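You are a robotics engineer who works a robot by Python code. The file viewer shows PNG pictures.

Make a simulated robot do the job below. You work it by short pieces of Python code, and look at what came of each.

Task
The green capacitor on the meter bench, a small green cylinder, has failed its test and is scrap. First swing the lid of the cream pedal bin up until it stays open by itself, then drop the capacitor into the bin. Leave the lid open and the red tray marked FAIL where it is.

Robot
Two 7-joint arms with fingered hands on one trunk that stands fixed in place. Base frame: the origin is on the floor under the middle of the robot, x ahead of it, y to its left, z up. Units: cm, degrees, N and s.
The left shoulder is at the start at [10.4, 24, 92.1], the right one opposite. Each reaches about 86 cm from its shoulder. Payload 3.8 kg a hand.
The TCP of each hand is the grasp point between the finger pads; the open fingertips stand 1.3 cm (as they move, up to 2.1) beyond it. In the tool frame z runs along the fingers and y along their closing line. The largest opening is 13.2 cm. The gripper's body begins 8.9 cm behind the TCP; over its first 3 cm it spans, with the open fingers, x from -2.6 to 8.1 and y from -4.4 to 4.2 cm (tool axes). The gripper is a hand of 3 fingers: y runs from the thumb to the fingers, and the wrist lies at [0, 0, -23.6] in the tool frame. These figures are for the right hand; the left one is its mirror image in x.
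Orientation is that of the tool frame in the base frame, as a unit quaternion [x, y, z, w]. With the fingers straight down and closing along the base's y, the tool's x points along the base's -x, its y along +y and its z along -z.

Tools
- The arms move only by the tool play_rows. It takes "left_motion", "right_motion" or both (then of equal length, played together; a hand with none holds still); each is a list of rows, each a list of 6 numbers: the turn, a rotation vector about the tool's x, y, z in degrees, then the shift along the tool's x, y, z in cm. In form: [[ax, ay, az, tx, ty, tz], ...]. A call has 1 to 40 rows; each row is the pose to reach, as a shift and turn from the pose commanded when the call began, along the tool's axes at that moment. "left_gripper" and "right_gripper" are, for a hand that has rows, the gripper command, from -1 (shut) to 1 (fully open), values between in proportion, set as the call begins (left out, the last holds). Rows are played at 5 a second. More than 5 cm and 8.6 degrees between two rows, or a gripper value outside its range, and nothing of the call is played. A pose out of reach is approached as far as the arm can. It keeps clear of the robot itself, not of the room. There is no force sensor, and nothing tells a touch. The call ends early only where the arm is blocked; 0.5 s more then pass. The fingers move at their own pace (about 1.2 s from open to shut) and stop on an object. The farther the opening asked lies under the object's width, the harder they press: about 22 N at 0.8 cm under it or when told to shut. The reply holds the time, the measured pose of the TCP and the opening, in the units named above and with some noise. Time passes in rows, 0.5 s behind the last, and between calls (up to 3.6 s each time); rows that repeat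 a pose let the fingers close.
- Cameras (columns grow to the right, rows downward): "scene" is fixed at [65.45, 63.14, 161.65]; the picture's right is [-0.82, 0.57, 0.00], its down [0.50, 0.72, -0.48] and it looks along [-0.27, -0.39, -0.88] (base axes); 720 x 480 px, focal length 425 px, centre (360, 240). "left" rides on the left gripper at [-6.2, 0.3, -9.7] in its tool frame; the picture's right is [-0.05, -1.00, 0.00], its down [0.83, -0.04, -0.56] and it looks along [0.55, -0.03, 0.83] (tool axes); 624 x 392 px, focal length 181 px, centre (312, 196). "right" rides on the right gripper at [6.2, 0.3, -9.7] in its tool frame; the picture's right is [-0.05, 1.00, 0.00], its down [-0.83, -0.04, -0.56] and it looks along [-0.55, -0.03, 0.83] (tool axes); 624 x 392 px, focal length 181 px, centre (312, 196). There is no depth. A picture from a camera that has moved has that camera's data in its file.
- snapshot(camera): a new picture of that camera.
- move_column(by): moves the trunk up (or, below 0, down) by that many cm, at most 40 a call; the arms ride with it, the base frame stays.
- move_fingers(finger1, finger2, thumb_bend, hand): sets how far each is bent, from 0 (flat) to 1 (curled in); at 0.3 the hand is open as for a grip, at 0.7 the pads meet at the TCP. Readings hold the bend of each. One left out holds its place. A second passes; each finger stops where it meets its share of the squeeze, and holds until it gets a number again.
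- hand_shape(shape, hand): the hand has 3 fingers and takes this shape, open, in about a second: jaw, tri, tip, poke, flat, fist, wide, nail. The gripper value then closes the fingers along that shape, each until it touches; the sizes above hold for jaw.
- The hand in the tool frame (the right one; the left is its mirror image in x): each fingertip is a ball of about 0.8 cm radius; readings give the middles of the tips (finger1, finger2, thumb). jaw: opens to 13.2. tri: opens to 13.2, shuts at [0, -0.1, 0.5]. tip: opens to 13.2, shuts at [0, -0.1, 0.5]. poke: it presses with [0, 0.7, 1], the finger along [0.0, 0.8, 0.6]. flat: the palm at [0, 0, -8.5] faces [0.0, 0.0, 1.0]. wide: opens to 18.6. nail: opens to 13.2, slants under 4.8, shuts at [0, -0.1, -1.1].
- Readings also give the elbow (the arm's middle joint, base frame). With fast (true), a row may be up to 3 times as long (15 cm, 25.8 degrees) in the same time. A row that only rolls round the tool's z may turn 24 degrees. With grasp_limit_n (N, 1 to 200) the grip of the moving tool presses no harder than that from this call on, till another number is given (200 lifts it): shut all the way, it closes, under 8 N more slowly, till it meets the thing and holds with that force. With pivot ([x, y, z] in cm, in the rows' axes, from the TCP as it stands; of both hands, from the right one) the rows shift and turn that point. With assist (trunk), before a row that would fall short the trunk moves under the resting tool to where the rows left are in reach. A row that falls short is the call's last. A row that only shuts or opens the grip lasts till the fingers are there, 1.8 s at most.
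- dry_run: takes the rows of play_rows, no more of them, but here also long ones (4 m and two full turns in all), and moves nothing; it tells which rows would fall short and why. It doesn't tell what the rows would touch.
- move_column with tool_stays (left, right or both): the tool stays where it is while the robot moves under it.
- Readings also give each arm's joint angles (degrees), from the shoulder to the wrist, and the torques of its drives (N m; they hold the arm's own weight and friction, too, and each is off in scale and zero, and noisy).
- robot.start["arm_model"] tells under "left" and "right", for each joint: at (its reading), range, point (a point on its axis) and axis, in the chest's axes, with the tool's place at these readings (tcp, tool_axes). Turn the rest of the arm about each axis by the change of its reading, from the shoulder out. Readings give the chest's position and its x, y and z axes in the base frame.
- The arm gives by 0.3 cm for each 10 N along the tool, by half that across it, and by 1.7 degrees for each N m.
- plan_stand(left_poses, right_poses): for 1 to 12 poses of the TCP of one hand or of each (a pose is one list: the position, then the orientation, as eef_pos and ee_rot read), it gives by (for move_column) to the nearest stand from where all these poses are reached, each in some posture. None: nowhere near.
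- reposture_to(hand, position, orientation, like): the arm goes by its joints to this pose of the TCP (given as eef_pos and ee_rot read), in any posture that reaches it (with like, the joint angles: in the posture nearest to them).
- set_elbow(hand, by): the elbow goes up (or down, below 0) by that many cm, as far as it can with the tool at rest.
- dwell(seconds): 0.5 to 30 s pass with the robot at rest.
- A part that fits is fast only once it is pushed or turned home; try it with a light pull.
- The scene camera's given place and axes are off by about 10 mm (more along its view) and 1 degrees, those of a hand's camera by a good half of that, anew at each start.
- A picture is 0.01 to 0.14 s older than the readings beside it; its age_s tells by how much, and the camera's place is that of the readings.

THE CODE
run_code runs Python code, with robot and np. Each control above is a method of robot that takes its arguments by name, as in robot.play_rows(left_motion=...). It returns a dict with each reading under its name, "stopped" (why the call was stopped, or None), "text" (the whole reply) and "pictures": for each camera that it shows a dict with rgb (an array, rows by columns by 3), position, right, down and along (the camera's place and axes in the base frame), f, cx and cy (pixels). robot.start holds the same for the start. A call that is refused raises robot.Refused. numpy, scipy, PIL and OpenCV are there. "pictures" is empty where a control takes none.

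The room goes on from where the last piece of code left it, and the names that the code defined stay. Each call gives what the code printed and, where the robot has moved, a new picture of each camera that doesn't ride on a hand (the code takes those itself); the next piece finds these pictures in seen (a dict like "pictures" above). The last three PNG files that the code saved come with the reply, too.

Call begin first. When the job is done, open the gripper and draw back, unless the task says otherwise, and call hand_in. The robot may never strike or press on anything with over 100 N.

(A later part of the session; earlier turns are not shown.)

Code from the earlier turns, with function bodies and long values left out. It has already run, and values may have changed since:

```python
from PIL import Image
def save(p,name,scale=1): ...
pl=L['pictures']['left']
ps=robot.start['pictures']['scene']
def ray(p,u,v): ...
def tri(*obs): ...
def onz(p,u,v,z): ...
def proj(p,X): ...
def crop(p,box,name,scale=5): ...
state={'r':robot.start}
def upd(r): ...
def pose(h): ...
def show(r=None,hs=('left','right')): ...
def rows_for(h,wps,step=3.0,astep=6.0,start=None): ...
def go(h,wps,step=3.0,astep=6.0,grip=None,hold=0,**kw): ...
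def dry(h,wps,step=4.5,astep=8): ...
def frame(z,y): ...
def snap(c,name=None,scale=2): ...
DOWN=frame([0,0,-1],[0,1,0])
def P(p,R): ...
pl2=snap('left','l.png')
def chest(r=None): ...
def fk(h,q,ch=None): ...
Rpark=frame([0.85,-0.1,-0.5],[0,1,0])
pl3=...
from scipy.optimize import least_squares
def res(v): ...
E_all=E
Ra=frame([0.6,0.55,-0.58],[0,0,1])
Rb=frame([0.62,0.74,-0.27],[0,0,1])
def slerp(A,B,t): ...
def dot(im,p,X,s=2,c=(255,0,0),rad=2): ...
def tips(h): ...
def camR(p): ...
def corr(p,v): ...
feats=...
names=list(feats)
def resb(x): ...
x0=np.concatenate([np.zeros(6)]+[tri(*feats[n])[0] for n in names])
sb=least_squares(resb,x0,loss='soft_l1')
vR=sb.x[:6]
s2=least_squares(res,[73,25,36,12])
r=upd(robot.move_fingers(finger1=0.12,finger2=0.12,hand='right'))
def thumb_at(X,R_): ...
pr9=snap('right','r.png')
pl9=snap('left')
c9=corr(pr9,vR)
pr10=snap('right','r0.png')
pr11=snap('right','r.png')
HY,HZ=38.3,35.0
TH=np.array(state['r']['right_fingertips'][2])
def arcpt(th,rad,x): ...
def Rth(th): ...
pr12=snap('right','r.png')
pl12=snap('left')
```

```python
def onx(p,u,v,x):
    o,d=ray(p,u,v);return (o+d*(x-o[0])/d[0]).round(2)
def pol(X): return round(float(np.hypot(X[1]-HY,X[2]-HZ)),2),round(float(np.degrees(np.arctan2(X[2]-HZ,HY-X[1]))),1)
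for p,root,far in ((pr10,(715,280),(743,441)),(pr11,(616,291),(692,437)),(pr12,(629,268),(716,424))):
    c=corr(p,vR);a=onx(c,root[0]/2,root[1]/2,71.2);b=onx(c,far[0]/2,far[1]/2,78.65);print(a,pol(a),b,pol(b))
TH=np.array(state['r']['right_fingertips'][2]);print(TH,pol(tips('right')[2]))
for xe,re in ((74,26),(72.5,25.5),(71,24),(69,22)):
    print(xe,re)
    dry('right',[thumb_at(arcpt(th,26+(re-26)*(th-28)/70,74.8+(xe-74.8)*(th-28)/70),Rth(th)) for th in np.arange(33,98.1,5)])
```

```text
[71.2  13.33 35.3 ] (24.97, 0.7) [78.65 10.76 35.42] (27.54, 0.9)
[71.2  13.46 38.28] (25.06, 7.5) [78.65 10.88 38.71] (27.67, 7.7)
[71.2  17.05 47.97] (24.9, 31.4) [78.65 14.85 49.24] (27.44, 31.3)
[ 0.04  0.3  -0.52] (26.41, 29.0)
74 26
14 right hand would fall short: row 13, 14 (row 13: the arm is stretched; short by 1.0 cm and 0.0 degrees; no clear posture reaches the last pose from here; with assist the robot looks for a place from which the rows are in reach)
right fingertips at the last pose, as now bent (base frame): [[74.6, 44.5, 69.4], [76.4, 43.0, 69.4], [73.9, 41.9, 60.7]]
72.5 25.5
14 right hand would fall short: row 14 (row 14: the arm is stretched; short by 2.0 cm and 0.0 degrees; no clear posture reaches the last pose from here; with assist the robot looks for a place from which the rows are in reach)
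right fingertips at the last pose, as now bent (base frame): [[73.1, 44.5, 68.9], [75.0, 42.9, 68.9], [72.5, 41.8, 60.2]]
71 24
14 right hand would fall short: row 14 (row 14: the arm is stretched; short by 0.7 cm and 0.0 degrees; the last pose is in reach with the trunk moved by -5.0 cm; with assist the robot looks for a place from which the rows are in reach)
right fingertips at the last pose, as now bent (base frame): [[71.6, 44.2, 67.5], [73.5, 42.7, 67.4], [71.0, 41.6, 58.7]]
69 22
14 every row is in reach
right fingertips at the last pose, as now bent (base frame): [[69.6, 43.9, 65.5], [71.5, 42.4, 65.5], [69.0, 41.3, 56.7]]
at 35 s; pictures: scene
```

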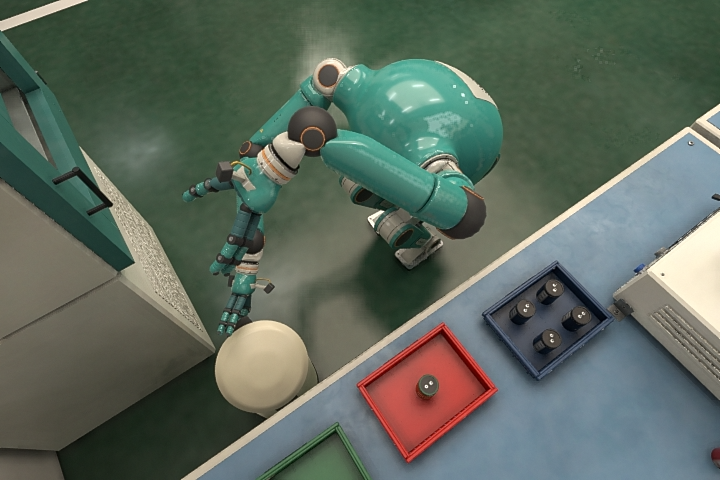

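```python
go('right',[thumb_at(arcpt(th,26.1,74.6-1.0*(th-29)/36),Rth(th)) for th in np.arange(31,65.1,2)],step=1.2)
print(np.round(tips('right'),2),pol(tips('right')[2]))
pr13=snap('right','r.png');pl13=snap('left');crop(pl13,(230,190,380,310),'c1.png',6)
```

```text
t 38.8 stopped None chest [12.17, 0.01, 74.74] [0.682, 0.0001, -0.7313] [-5.1, 43.1]
right [73.8, 27.47, 58.12] [0.299, 0.774, 0.521, 0.2] w 7.51 el [46.48, -15.94, 63.44] 
   q [117.3, 16.1, -56.9, 66.7, 28.3, -38.4, 36.7] tq [17.02, 0.74, 5.76, 2.86, -0.35, 0.59, 0.0]
[[75.02 30.49 66.93]
 [76.75 28.96 66.9 ]
 [73.48 27.18 58.6 ]] (26.09, 64.8)
at 39 s; pictures: scene, r.png, c1.png
```

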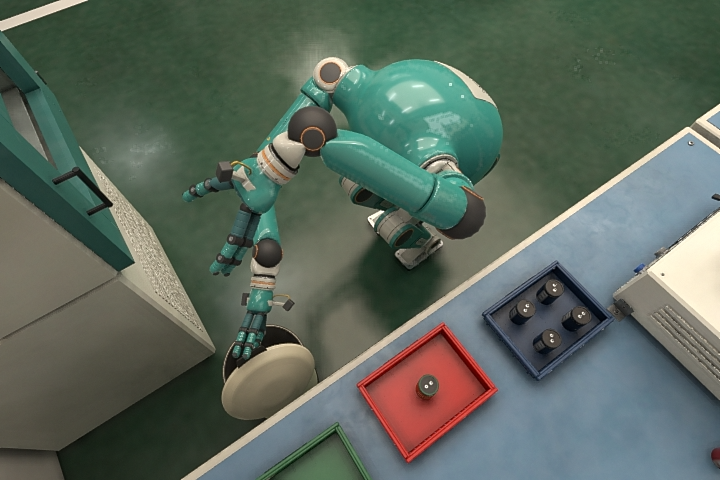

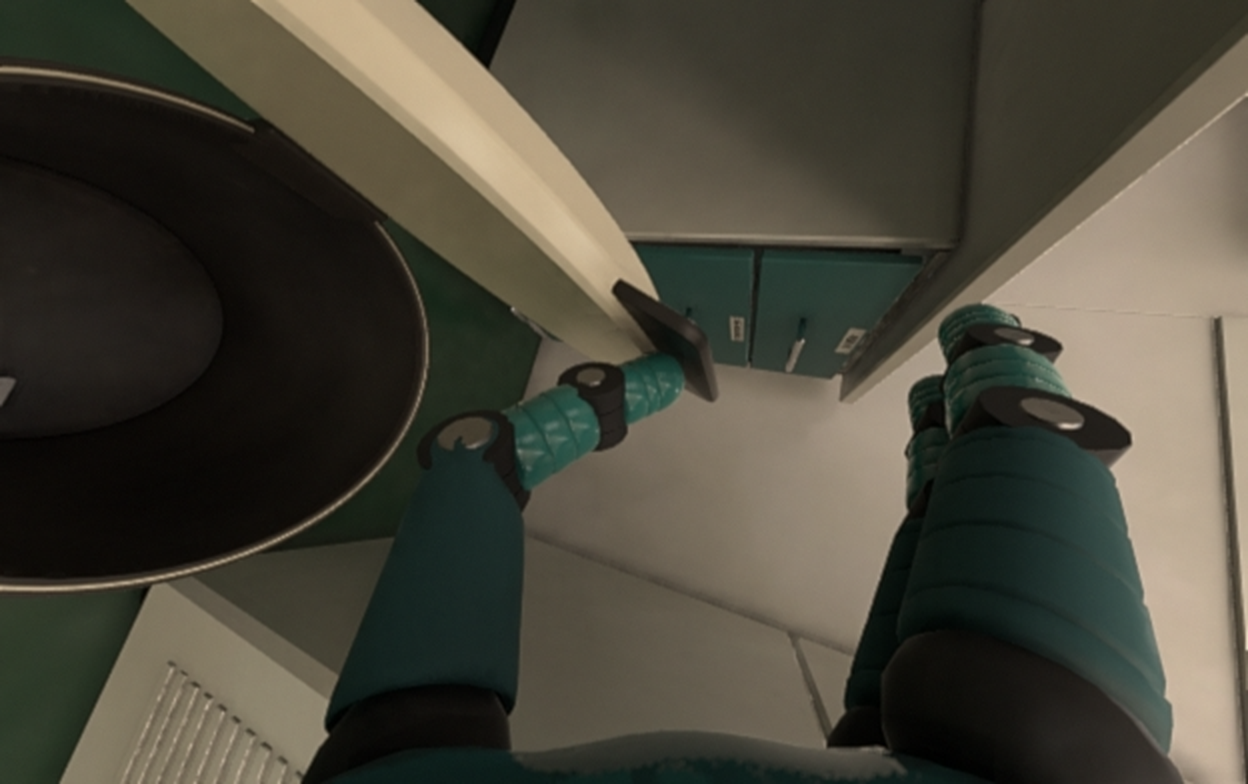

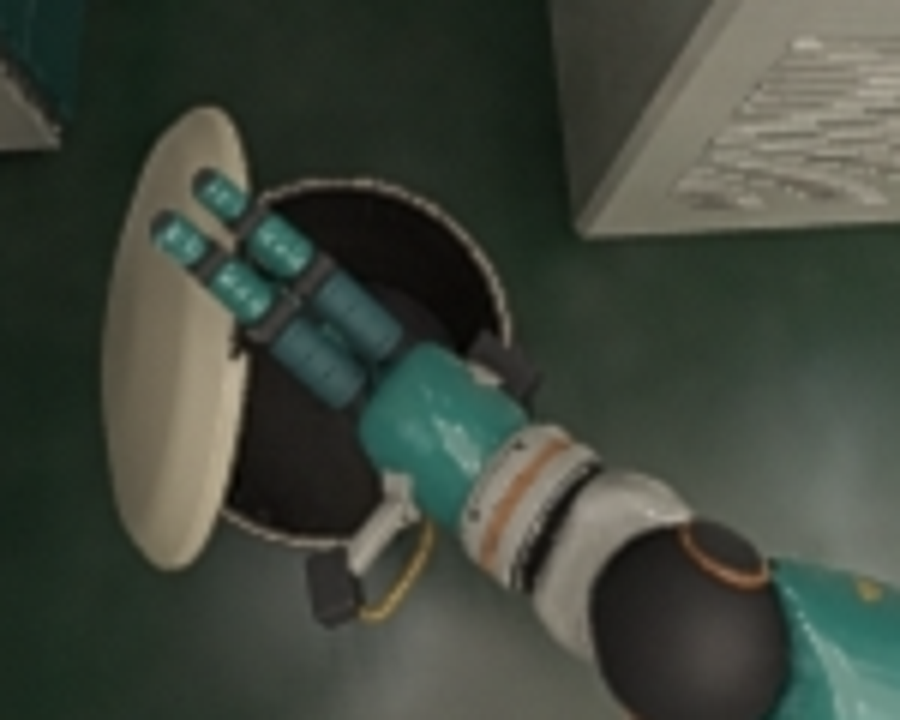

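```python
go('right',[thumb_at(arcpt(th,26.0,73.5-0.5*(th-65)/20),Rth(th)) for th in np.arange(66.5,86.1,1.5)],step=1.2)
print(np.round(tips('right'),2),pol(tips('right')[2]))
pr14=snap('right','r.png');pl14=snap('left');crop(pl14,(210,190,360,310),'c1.png',6)
```

```text
t 42.1 stopped None chest [12.17, 0.01, 74.74] [0.6821, 0.0, -0.7313] [-5.1, 43.1]
right [73.31, 36.8, 60.53] [0.277, 0.754, 0.56, 0.205] w 7.55 el [43.06, -6.07, 66.58] 
   q [125.1, -0.8, -55.3, 41.0, 25.8, -25.8, 34.7] tq [17.21, 1.28, 3.89, 3.06, -0.28, 0.54, 0.04]
[[73.89 39.23 69.58]
 [75.67 37.75 69.56]
 [72.97 36.46 60.97]] (26.03, 86.0)
at 42 s; pictures: scene, r.png, c1.png
```

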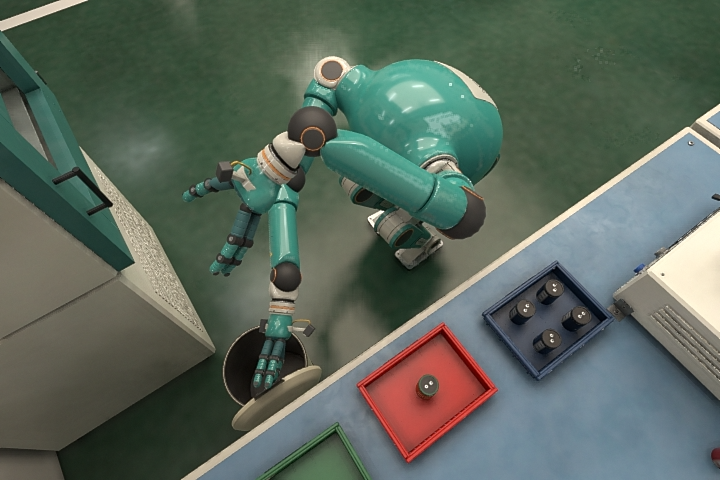

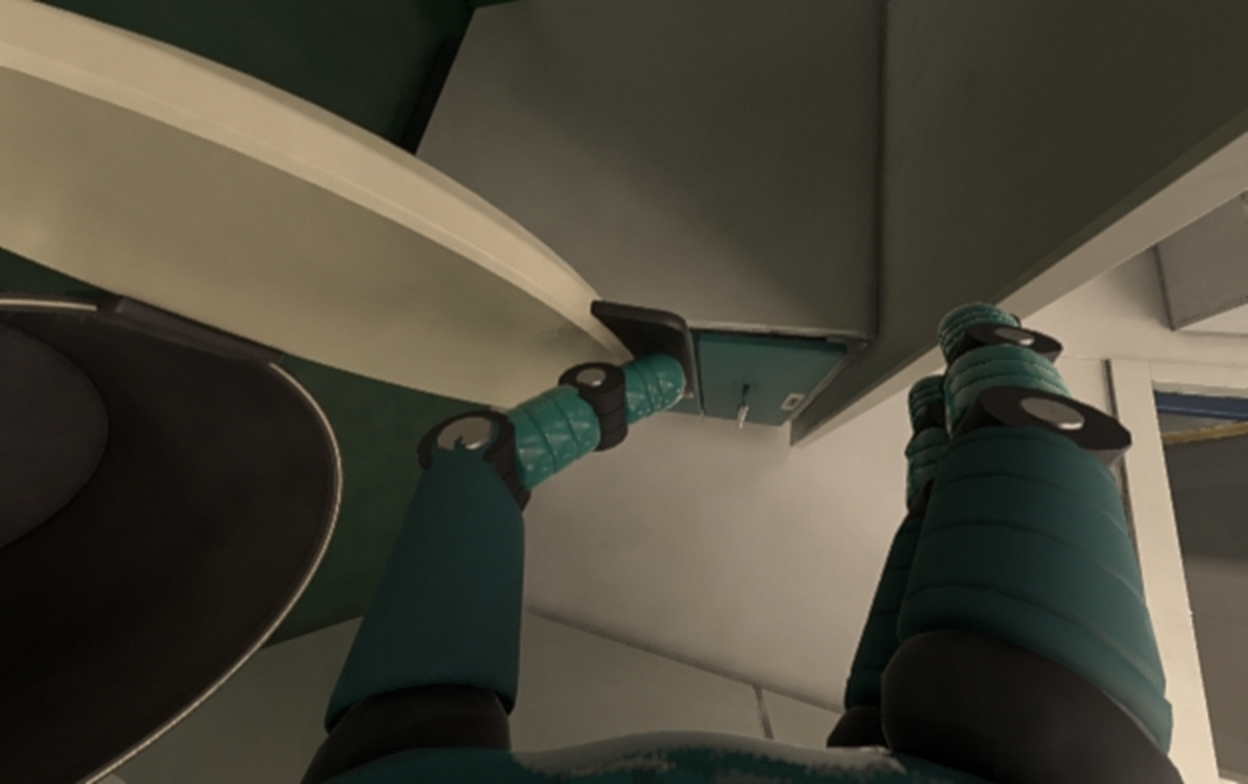

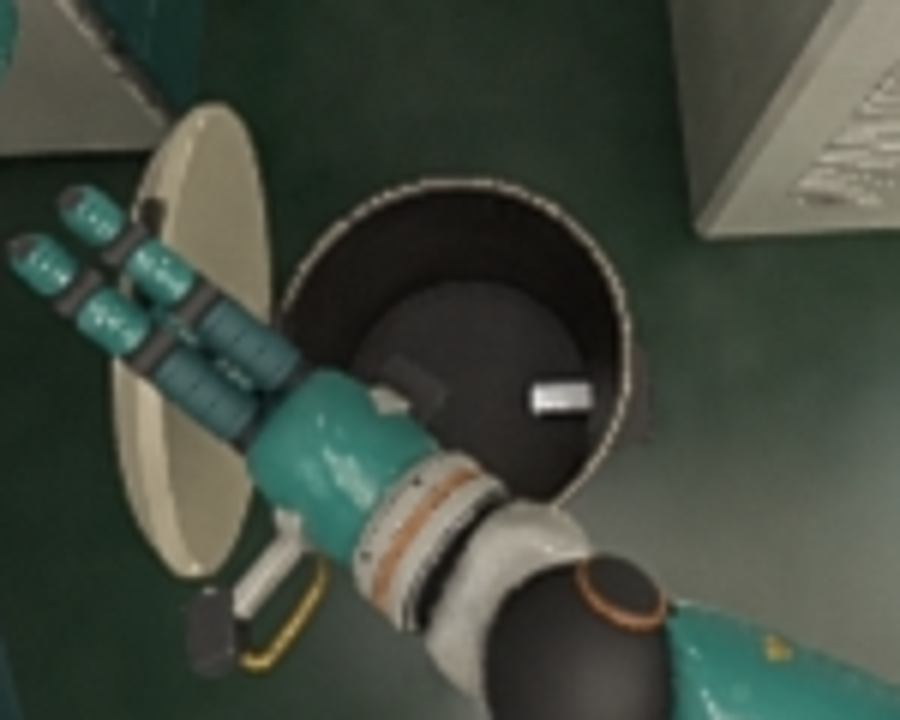

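```python
Rc_=frame([0.65,0.74,-0.19],[0,0,1])
wps=[thumb_at(arcpt(th,25.9,73.0-0.3*(th-86)/6),slerp(Rth(86),Rc_,(th-86)/6)) for th in np.arange(87,92.1,1)]
r=dry('right',wps)
go('right',wps,step=1.2,hold=3)
print(np.round(tips('right'),2),pol(tips('right')[2]))
pr15=snap('right','r.png');pl15=snap('left');crop(pl15,(210,190,360,310),'c1.png',6)
```

```text
6 every row is in reach
right fingertips at the last pose, as now bent (base frame): [[73.0, 41.2, 69.8], [74.8, 39.6, 69.8], [72.8, 39.2, 61.0]]
t 43.9 stopped None chest [12.18, -0.01, 74.74] [0.682, 0.0002, -0.7314] [-5.1, 43.1]
right [73.24, 39.18, 60.41] [0.276, 0.722, 0.594, 0.225] w 7.46 el [40.66, -2.33, 66.69] 
   q [125.9, -9.4, -49.5, 26.9, 9.0, -15.6, 43.8] tq [17.7, -2.32, 2.62, 5.27, -0.16, 1.39, 0.01]
[[73.29 40.91 69.64]
 [75.03 39.39 69.62]
 [72.85 38.71 60.94]] (25.94, 90.9)
at 44 s; pictures: scene, r.png, c1.png
```

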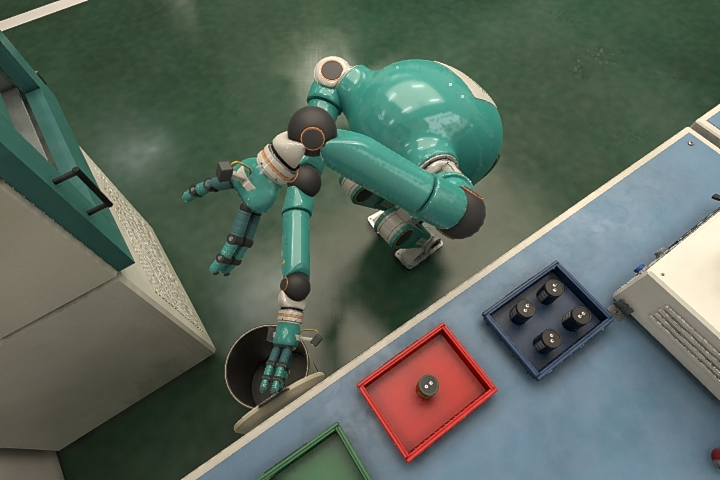

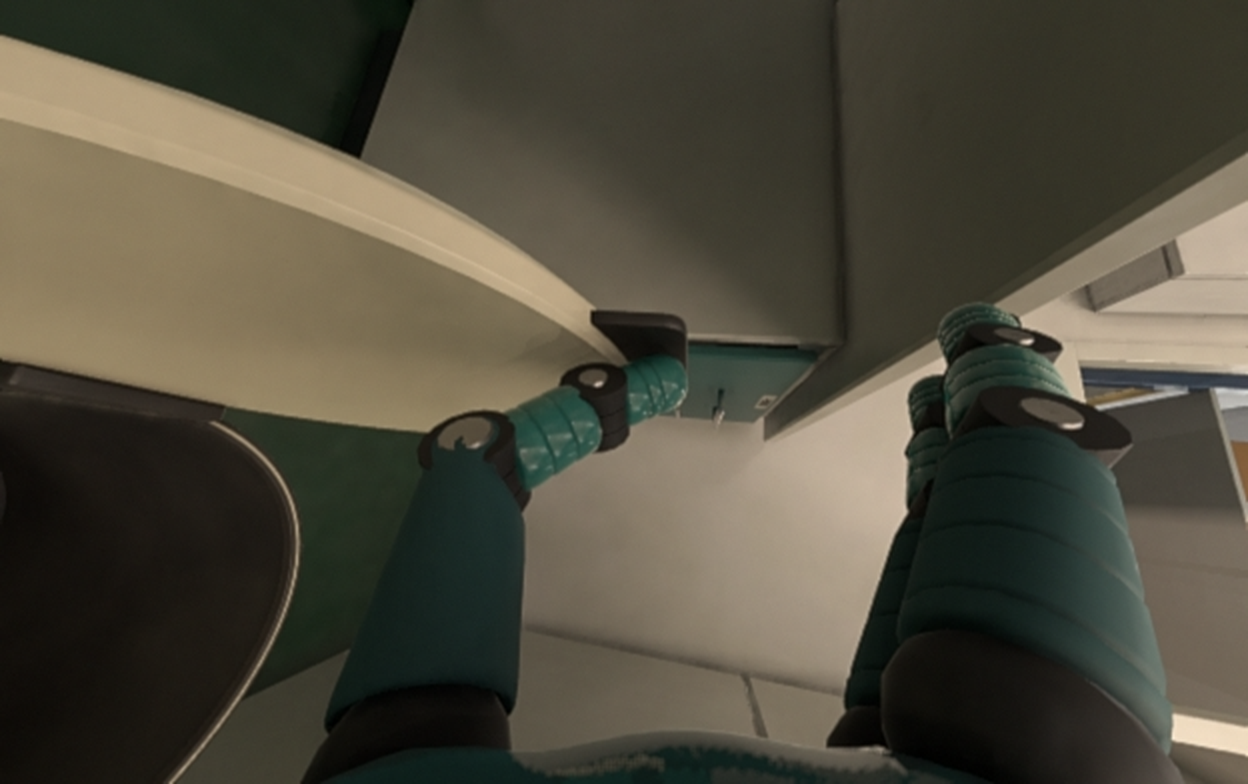

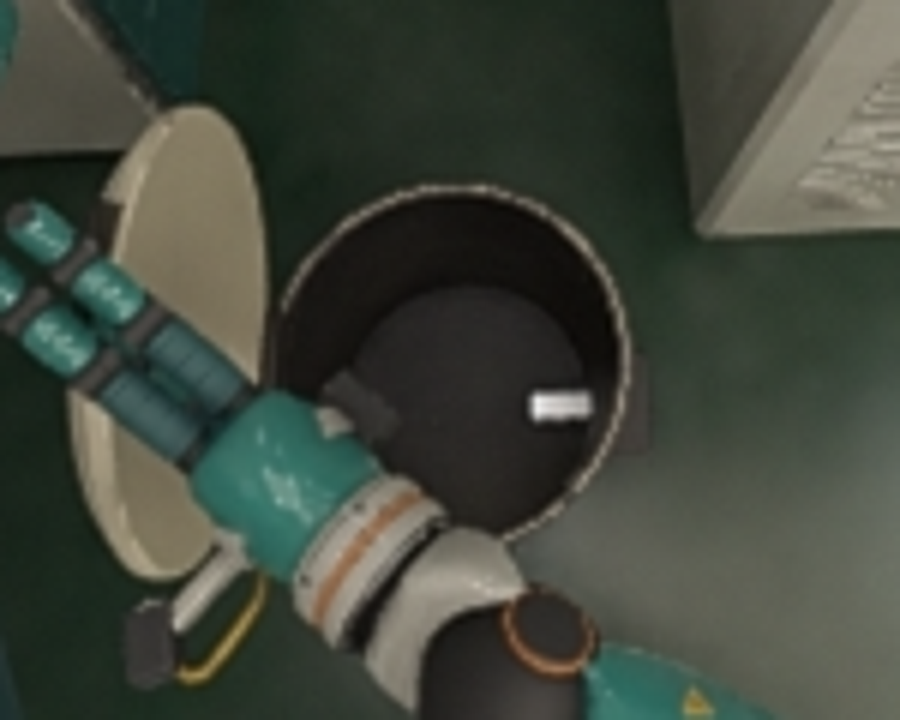

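```python
for p,root,hn,hf in ((pr13,(615,286),(255,127),(383,222)),(pr14,(593,308),(105,312),(278,362)),(pr15,(592,318),(2,385),(222,420))):
    c=corr(p,vR);a=onx(c,root[0]/2,root[1]/2,71.2);print(a,pol(a),'hinge',onz(c,hn[0]/2,hn[1]/2,35),onz(c,hf[0]/2,hf[1]/2,35))
def strip(ps_,box,name,scale):
    ims=[Image.fromarray(p['rgb']).crop(box).resize(((box[2]-box[0])*scale,(box[3]-box[1])*scale),Image.BICUBIC) for p in ps_]
    W=sum(i.width for i in ims);o=Image.new('RGB',(W,ims[0].height));x=0
    for i in ims:o.paste(i,(x,0));x+=i.width
    o.save(name)
strip([pl9,pl13,pl14,pl15],(270,205,330,295),'c1.png',7)
ps15=snap('scene');strip([ps,ps15],(205,305,335,440),'c2.png',6)
```

```text
[71.2  29.1  57.75] (24.54, 68.0) hinge [71.53 36.83 35.  ] [78.87 36.9  35.  ]
[71.2  37.87 59.43] (24.43, 89.0) hinge [71.76 36.41 35.  ] [78.92 36.59 35.  ]
[71.2  40.38 59.15] (24.24, 94.9) hinge [71.66 37.07 35.  ] [78.83 36.9  35.  ]
at 44 s; pictures: c1.png, c2.png
```

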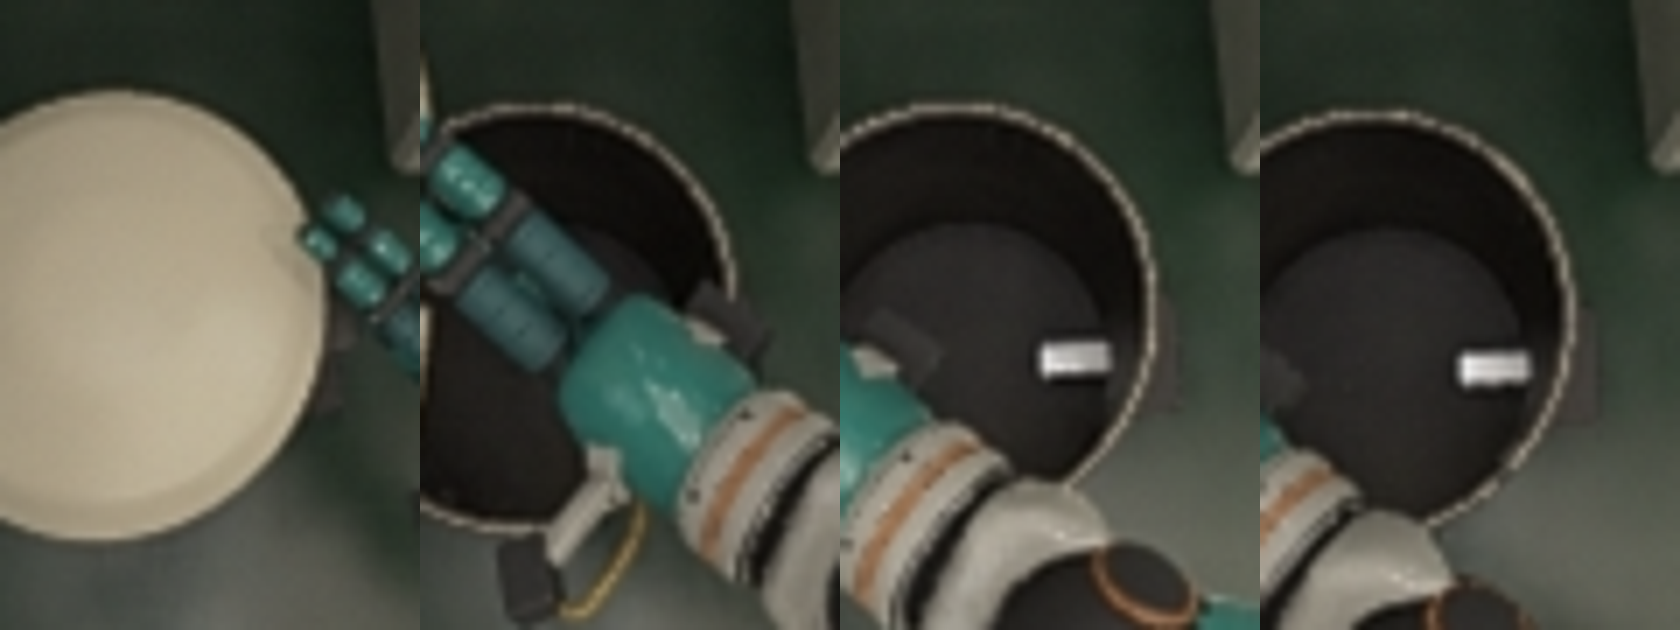

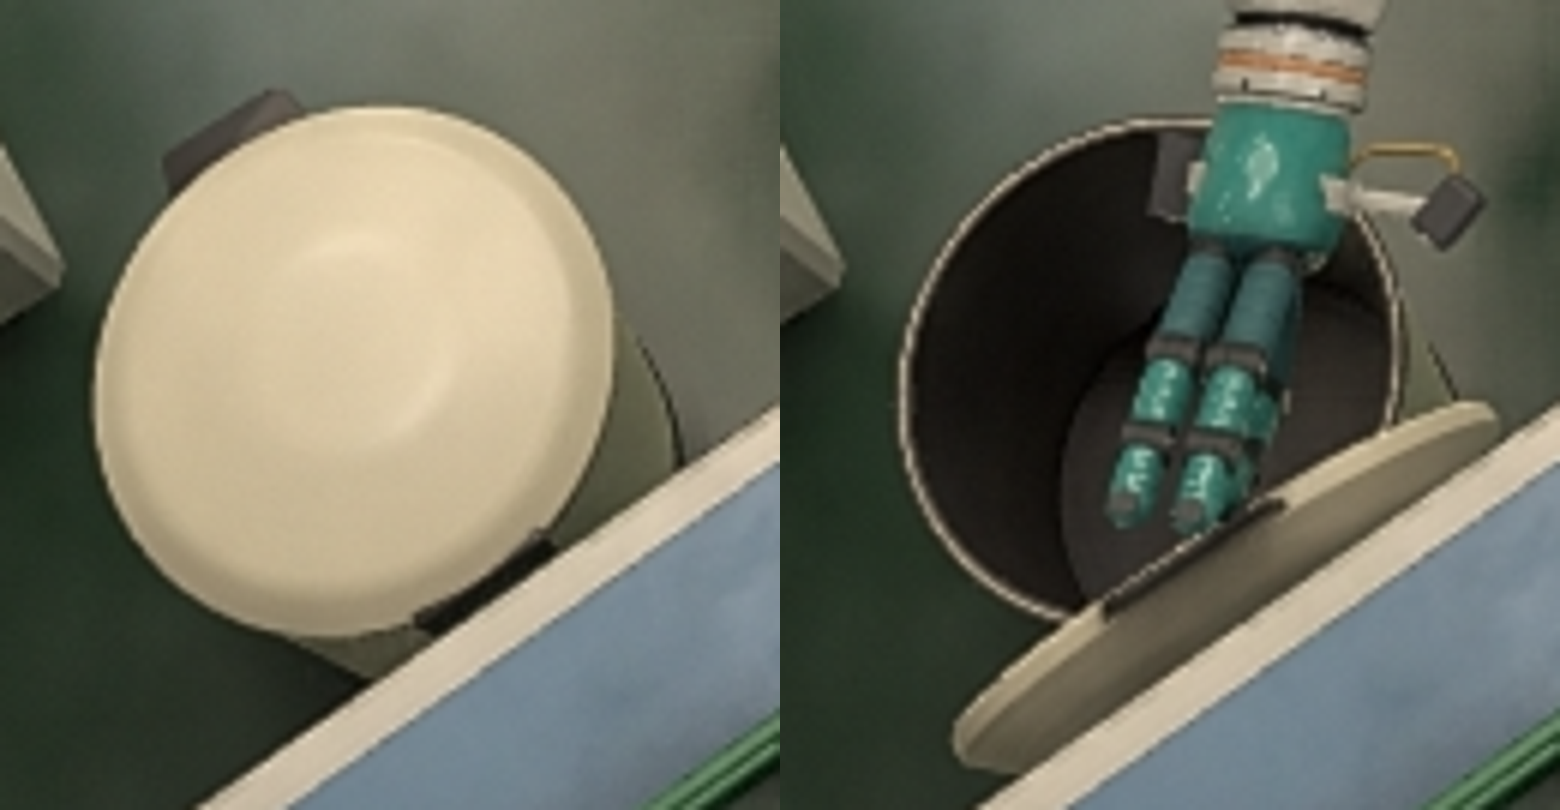

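```python
TH=np.array(state['r']['right_fingertips'][2]);print(TH)
Rn=pose('right')[1]
go('right',[thumb_at(arcpt(th,26.0,72.9),Rn) for th in np.arange(90,83.9,-1)],step=1.2,hold=5)
print(np.round(tips('right'),2),pol(tips('right')[2]))
pr16=snap('right','r.png');pl16=snap('left');strip([pl14,pl15,pl16],(215,200,325,295),'c1.png',5)
```

```text
[-0.02  0.4  -0.7 ]
t 46.4 stopped None chest [12.16, 0.01, 74.77] [0.6822, 0.0, -0.7312] [-5.1, 43.1]
right [73.14, 36.46, 60.57] [0.275, 0.722, 0.594, 0.224] w 7.53 el [42.96, -6.89, 63.91] 
   q [119.8, -0.5, -52.2, 45.5, 8.9, -23.5, 45.0] tq [16.81, 0.22, 3.89, 3.28, -0.27, 0.56, -0.01]
[[73.19 38.19 69.8 ]
 [74.93 36.68 69.78]
 [72.78 36.04 60.98]] (26.08, 85.0)
at 46 s; pictures: scene, r.png, c1.png
```

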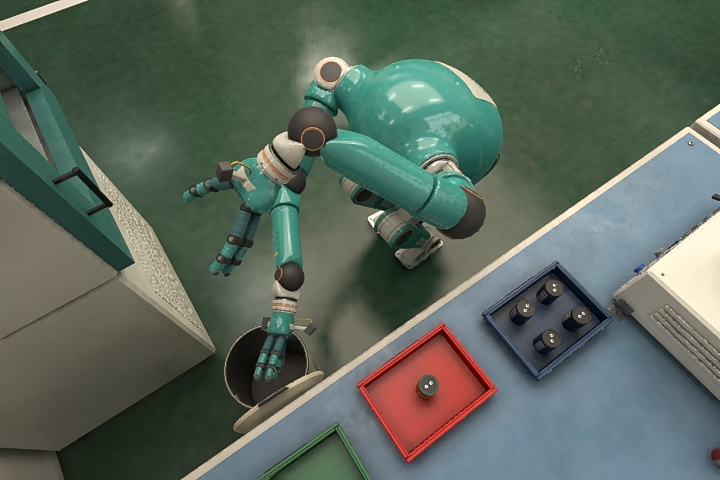

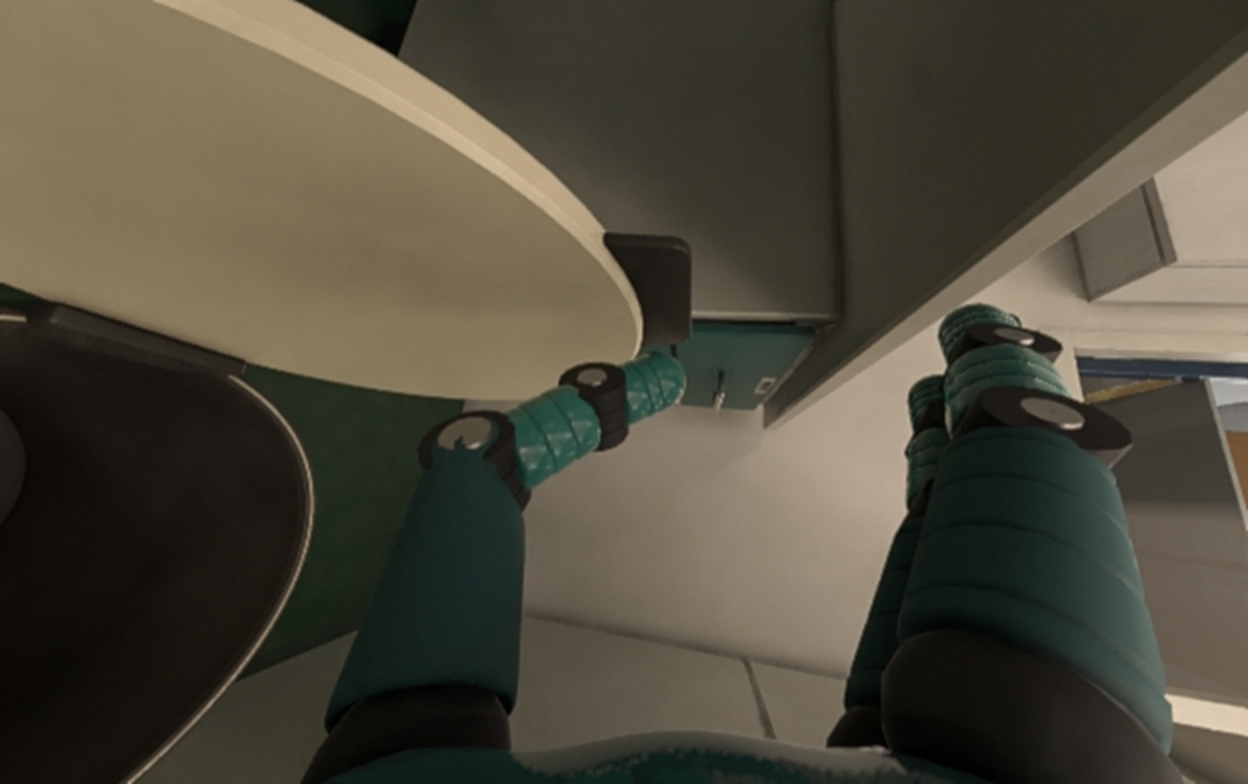

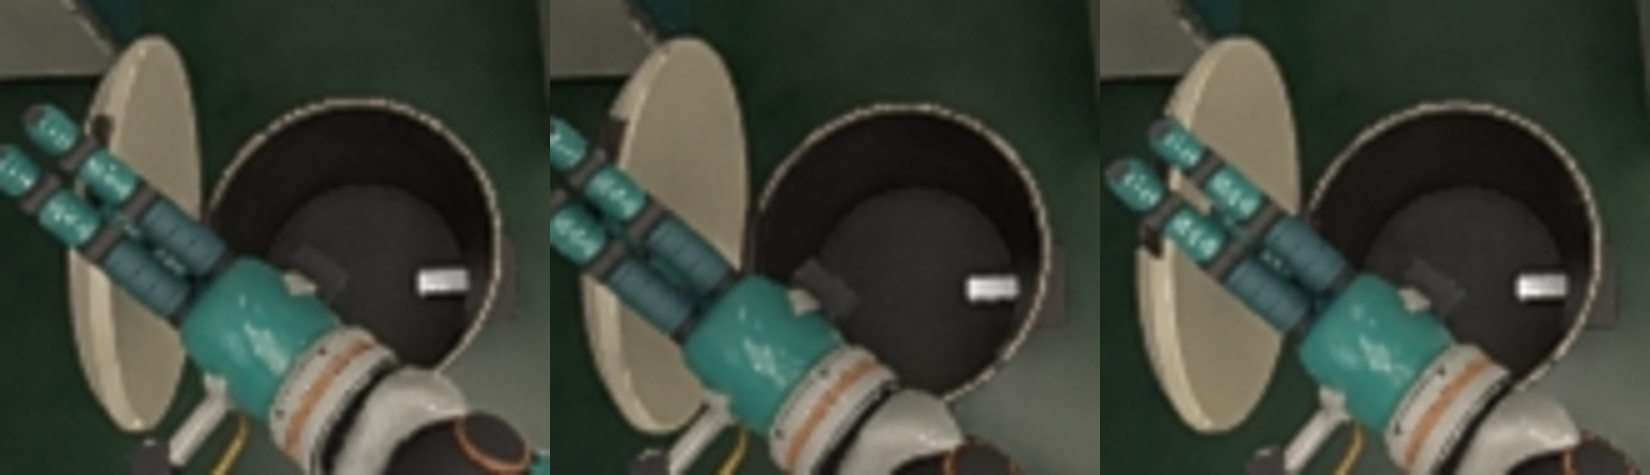

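```python
c=corr(pr16,vR);a=onx(c,604/2,238/2,71.2);print(a,pol(a))
go('right',[((69,27,61),Rn),((62,10,62),slerp(Rn,Ra,0.6)),((58,0,62),Ra)],step=2.5,astep=5)
pl17=snap('left');pr17=snap('right','r.png')
r=upd(robot.dwell(seconds=5))
pl18=snap('left');strip([pl16,pl17,pl18],(215,200,325,295),'c1.png',5)
```

```text
[71.2  40.04 59.29] (24.35, 94.1)
t 50.4 stopped None chest [12.26, 0.04, 74.83] [0.6828, 0.0001, -0.7306] [-5.1, 43.1]
right [58.08, -0.13, 61.7] [0.357, 0.813, 0.422, 0.187] w 7.53 el [42.06, -40.79, 63.04] 
   q [98.6, 57.8, -38.1, 135.2, 45.6, -76.4, 45.8] tq [11.48, 4.35, 5.31, 0.36, -0.49, 0.4, -0.05]
at 55 s; pictures: scene, r.png, c1.png
```

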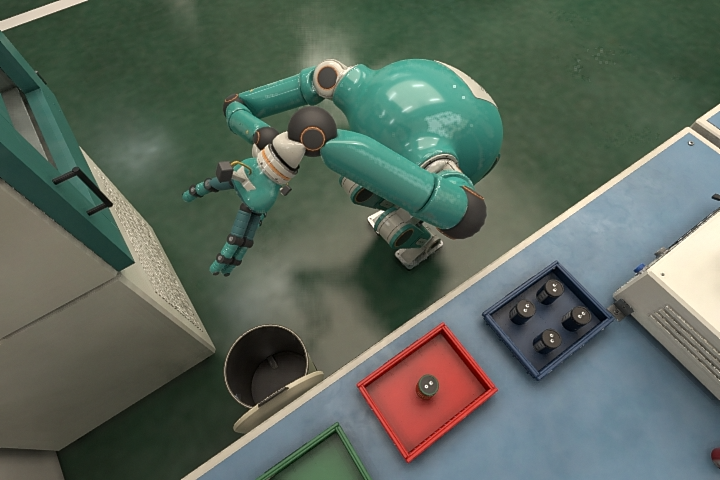

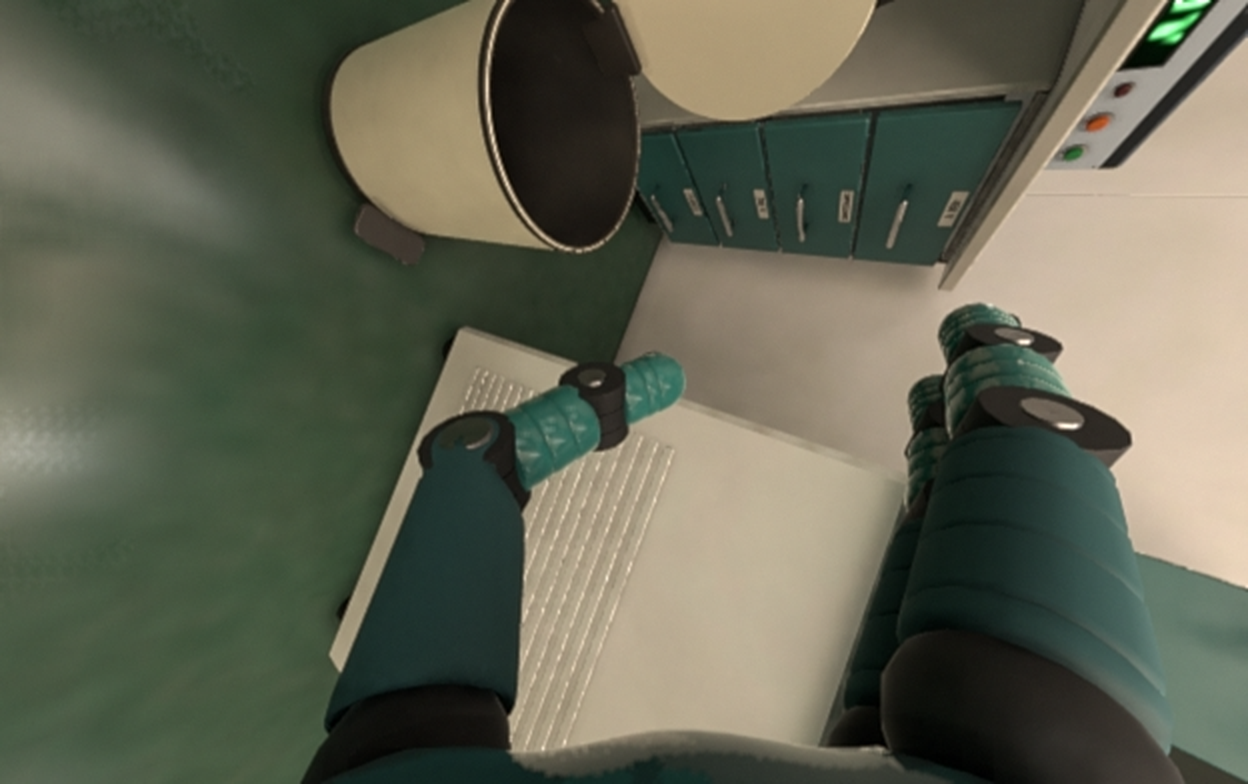

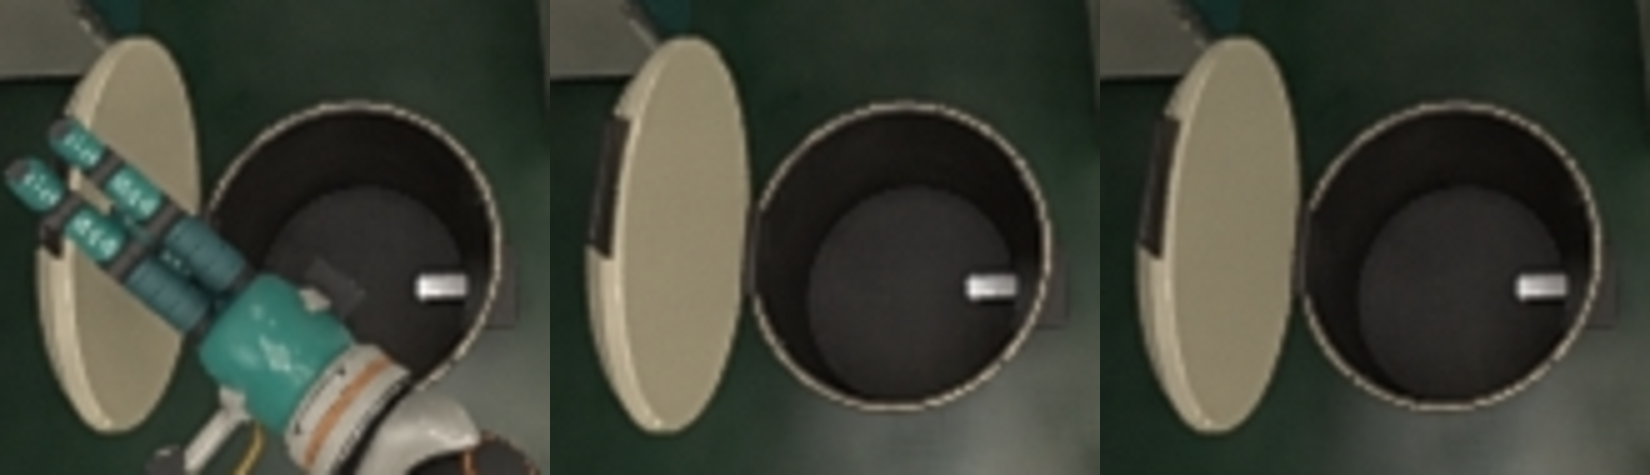

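```python
go('right',[((58,-10,60),Ra)],step=3,grip=1)
r=upd(robot.move_column(by=19,tool_stays='left'));show(r)
dry('left',[((58,40,102),slerp(Rpark,DOWN,0.5)),((50,56,100),DOWN),((48.8,59.4,84),DOWN)])
```

```text
t 56.7 stopped None chest [12.3, 0.05, 74.66] [0.6821, 0.0, -0.7313] [-5.1, 43.1]
right [57.83, -9.92, 59.99] [0.358, 0.813, 0.422, 0.182] w 13.16 el [33.82, -50.65, 66.88] 
   q [81.7, 79.2, -26.1, 138.4, 56.3, -57.9, 38.4] tq [8.44, 7.81, 5.49, -0.06, -0.46, 0.39, 0.03]
t 60.2 stopped None chest [6.61, 0.0, 94.73] [0.8105, 0.0, -0.5857] [-24.1, 24.1]
left [67.85, 21.14, 101.68] [0.028, 0.868, -0.041, 0.494] w 13.2 el [25.52, 43.35, 113.09] 
   q [-3.6, 139.6, 56.8, 99.7, -101.9, 47.5, -26.2] tq [10.3, 4.61, 6.29, -3.57, -0.38, -0.31, -0.08]
right [58.01, -10.09, 78.85] [0.359, 0.813, 0.421, 0.182] w 13.16 el [29.73, -47.57, 82.44] 
   q [71.5, 66.0, -25.1, 126.3, 57.3, -59.9, 25.8] tq [10.15, 7.8, 6.09, 1.23, -0.28, 0.53, 0.04]
13 every row is in reach
left fingertips at the last pose, as now bent (base frame): [[50.0, 66.5, 83.4], [47.6, 66.5, 83.4], [48.9, 51.6, 83.5]]
at 60 s; pictures: scene
```

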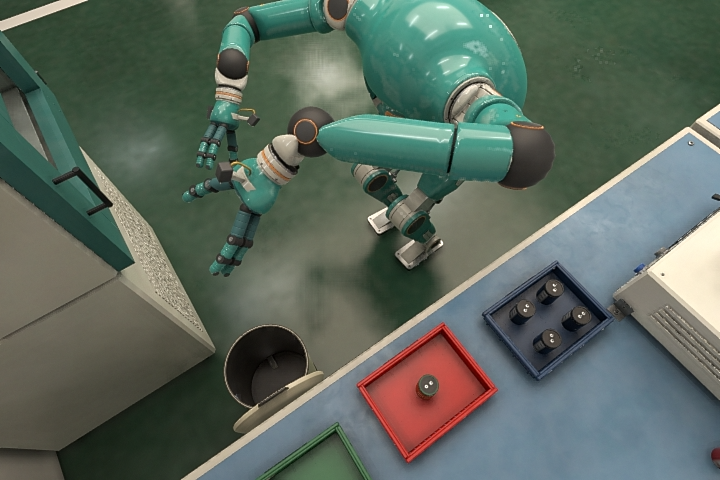

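```python
go('left',[((60,44,102),slerp(Rpark,DOWN,0.6))],step=2.5,astep=5)
pa=snap('left','l0.png')
go('left',[((49,58,97),DOWN)],step=2.5,astep=5)
pb=snap('left','l.png')
```

```text
t 62.5 stopped None chest [6.51, -0.01, 94.75] [0.8111, 0.0, -0.585] [-24.1, 24.1]
left [59.95, 43.88, 101.81] [0.009, 0.978, -0.022, 0.207] w 13.2 el [23.15, 47.07, 111.31] 
   q [-2.4, 131.0, 57.7, 63.8, -66.0, 88.4, -81.5] tq [9.32, 8.52, 5.11, -1.52, -0.11, -0.46, 0.06]
t 64.6 stopped None chest [6.5, -0.0, 94.75] [0.8111, 0.0, -0.5849] [-24.1, 24.1]
left [48.99, 57.83, 97.18] [-0.001, 1.0, 0.001, 0.001] w 13.2 el [23.27, 48.3, 109.39] 
   q [-4.1, 128.4, 47.6, 45.2, -68.7, 110.3, -104.7] tq [8.05, 10.18, 4.08, -1.13, -0.05, -0.09, 0.04]
at 65 s; pictures: scene, l0.png, l.png
```

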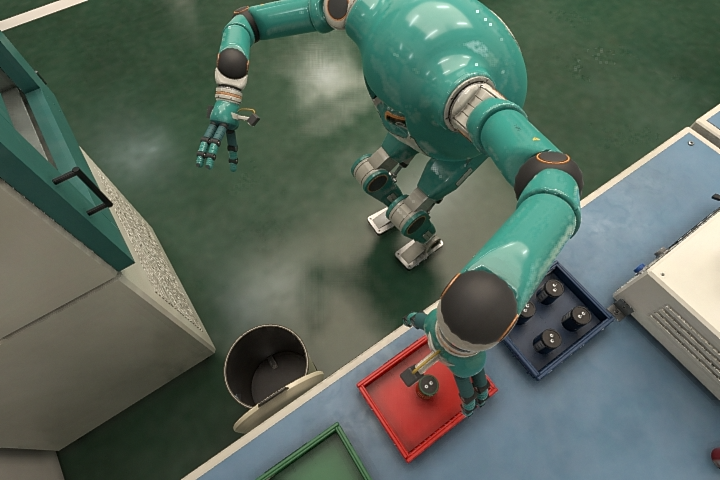

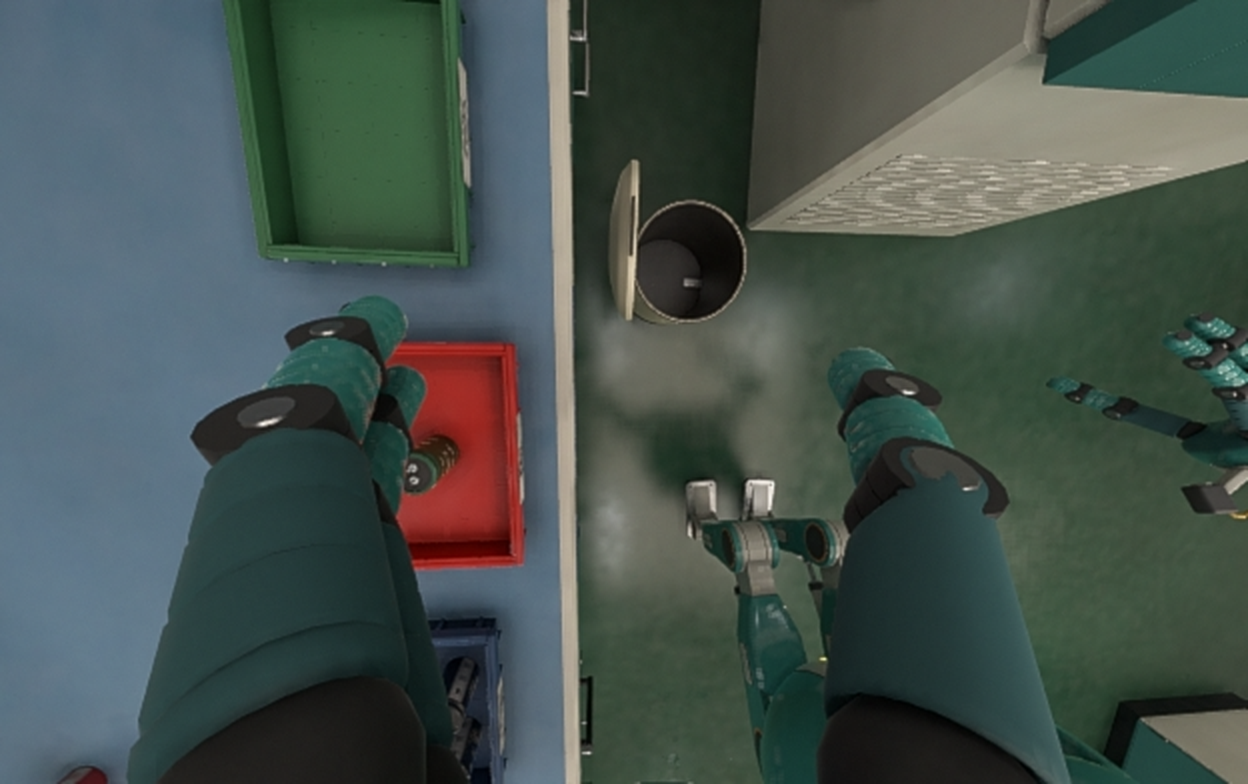

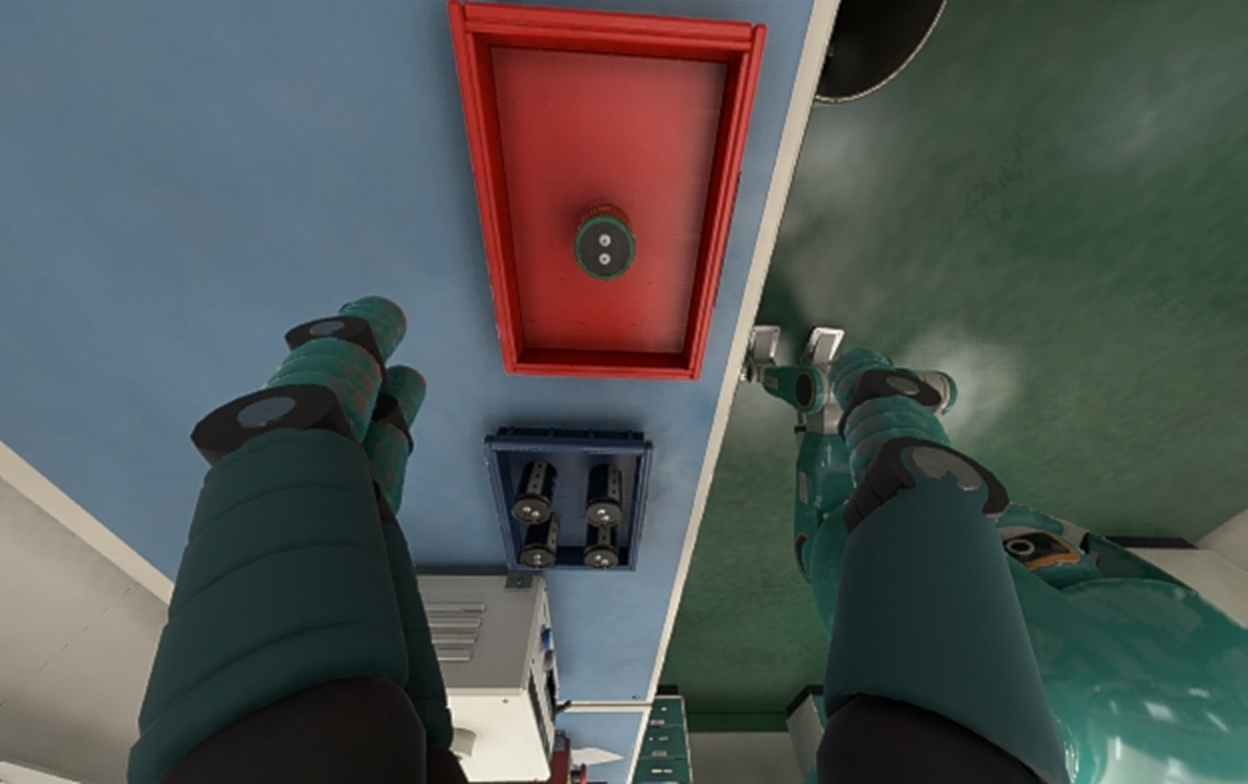

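```python
_p,_R=pose('left');RctL=_R.inv().as_matrix()@camR(pb)
ptoolL=dict(position=np.array([-6.2,0.3,-9.7]),right=RctL[:,0],down=RctL[:,1],along=RctL[:,2],f=pb['f'],cx=312,cy=196)
tipL=[([-1.24,7.43,0.5],(376/2,324/2)),([1.24,7.43,0.5],(402/2,390/2)),([0,-7.48,0.4],(859/2,378/2))]
fL={'cap':[(pa,417/2,473/2),(pb,604.5/2,247/2),(pl2,122/2,8/2)],
'tr_nn':[(pa,523/2,565/2),(pb,699/2,379/2),(pl,496/2,183/2),(pl2,348/2,184/2)],
'tr_nf':[(pb,505/2,374/2),(pl,286/2,174/2),(pl2,143/2,176/2)],
'tr_fn':[(pa,514/2,343/2),(pb,766/2,25/2),(pl3,105/2,657/2)],
'cab':[(pa,750/2,229/2),(pl3,654/2,459/2)],
'foot':[(pa,760/2,481/2),(pb,828/2,329/2),(pl,781/2,281/2),(pl2,742/2,280/2)]}
nL=list(fL)
def resL(x):
    v=x[:6];o=[]
    for X,u in tipL:o+=list((proj(corr(ptoolL,v),X)-u)/1.5)
    for i,n in enumerate(nL):
        for p,u,w in fL[n]:o+=list((proj(corr(p,v),x[6+3*i:9+3*i])-(u,w))/1.0)
    o+=list(v[:3]/0.6)+list(v[3:]/0.6);return np.array(o)
x0=np.concatenate([np.zeros(6)]+[tri(*fL[n])[0] for n in nL])
sl=least_squares(resL,x0,loss='soft_l1');vL=sl.x[:6];print(vL.round(2));print(resL(sl.x).round(1))
for i,n in enumerate(nL):print(n,sl.x[6+3*i:9+3*i].round(2))
cap=sl.x[6:9];cb=corr(pb,vL)
print('diam',onz(cb,574/2,247/2,cap[2]),onz(cb,636/2,247/2,cap[2]))
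ca=corr(pa,vL)
for z in (78,79,80,81):print(z,onz(ca,441/2,452/2,z))
crop(pa,(190,200,245,260),'c1.png',12);crop(pb,(275,90,330,150),'c2.png',12)
```

```text
[-0.21  0.28  0.46  0.04  0.24  0.98]
[-0.1  0.  -0.2  1.5  0.4 -0.7 -0.1  0.3 -0.6  1.2  0.7 -8.8  0.9 -0.6
  0.3 -0.3 -0.4  0.  -0.6  1.6  0.1 -0.1 -0.2 -0.5  0.1  0.6  1.4  0.4
 -0.2  0.2 -0.4 -1.5  0.   0.1 -0.  -0.1  0.3  0.1 -0.1 -0.2  0.  -0.4
 -0.2  0.5 -0.4  0.5  0.8  0.1  0.4  1.6]
cap [50.18 59.1  84.98]
tr_nn [40.47 51.6  82.73]
tr_nf [40.55 66.47 83.06]
tr_fn [60.21 51.49 82.54]
cab [89.26  2.6   8.61]
foot [10.83 -9.84  0.05]
diam [50.25 60.76 84.98] [50.39 57.24 84.98]
78 [49.55 60.22 78.  ]
79 [49.89 59.78 79.  ]
80 [50.23 59.34 80.  ]
81 [50.57 58.89 81.  ]
at 65 s; pictures: c1.png, c2.png
```

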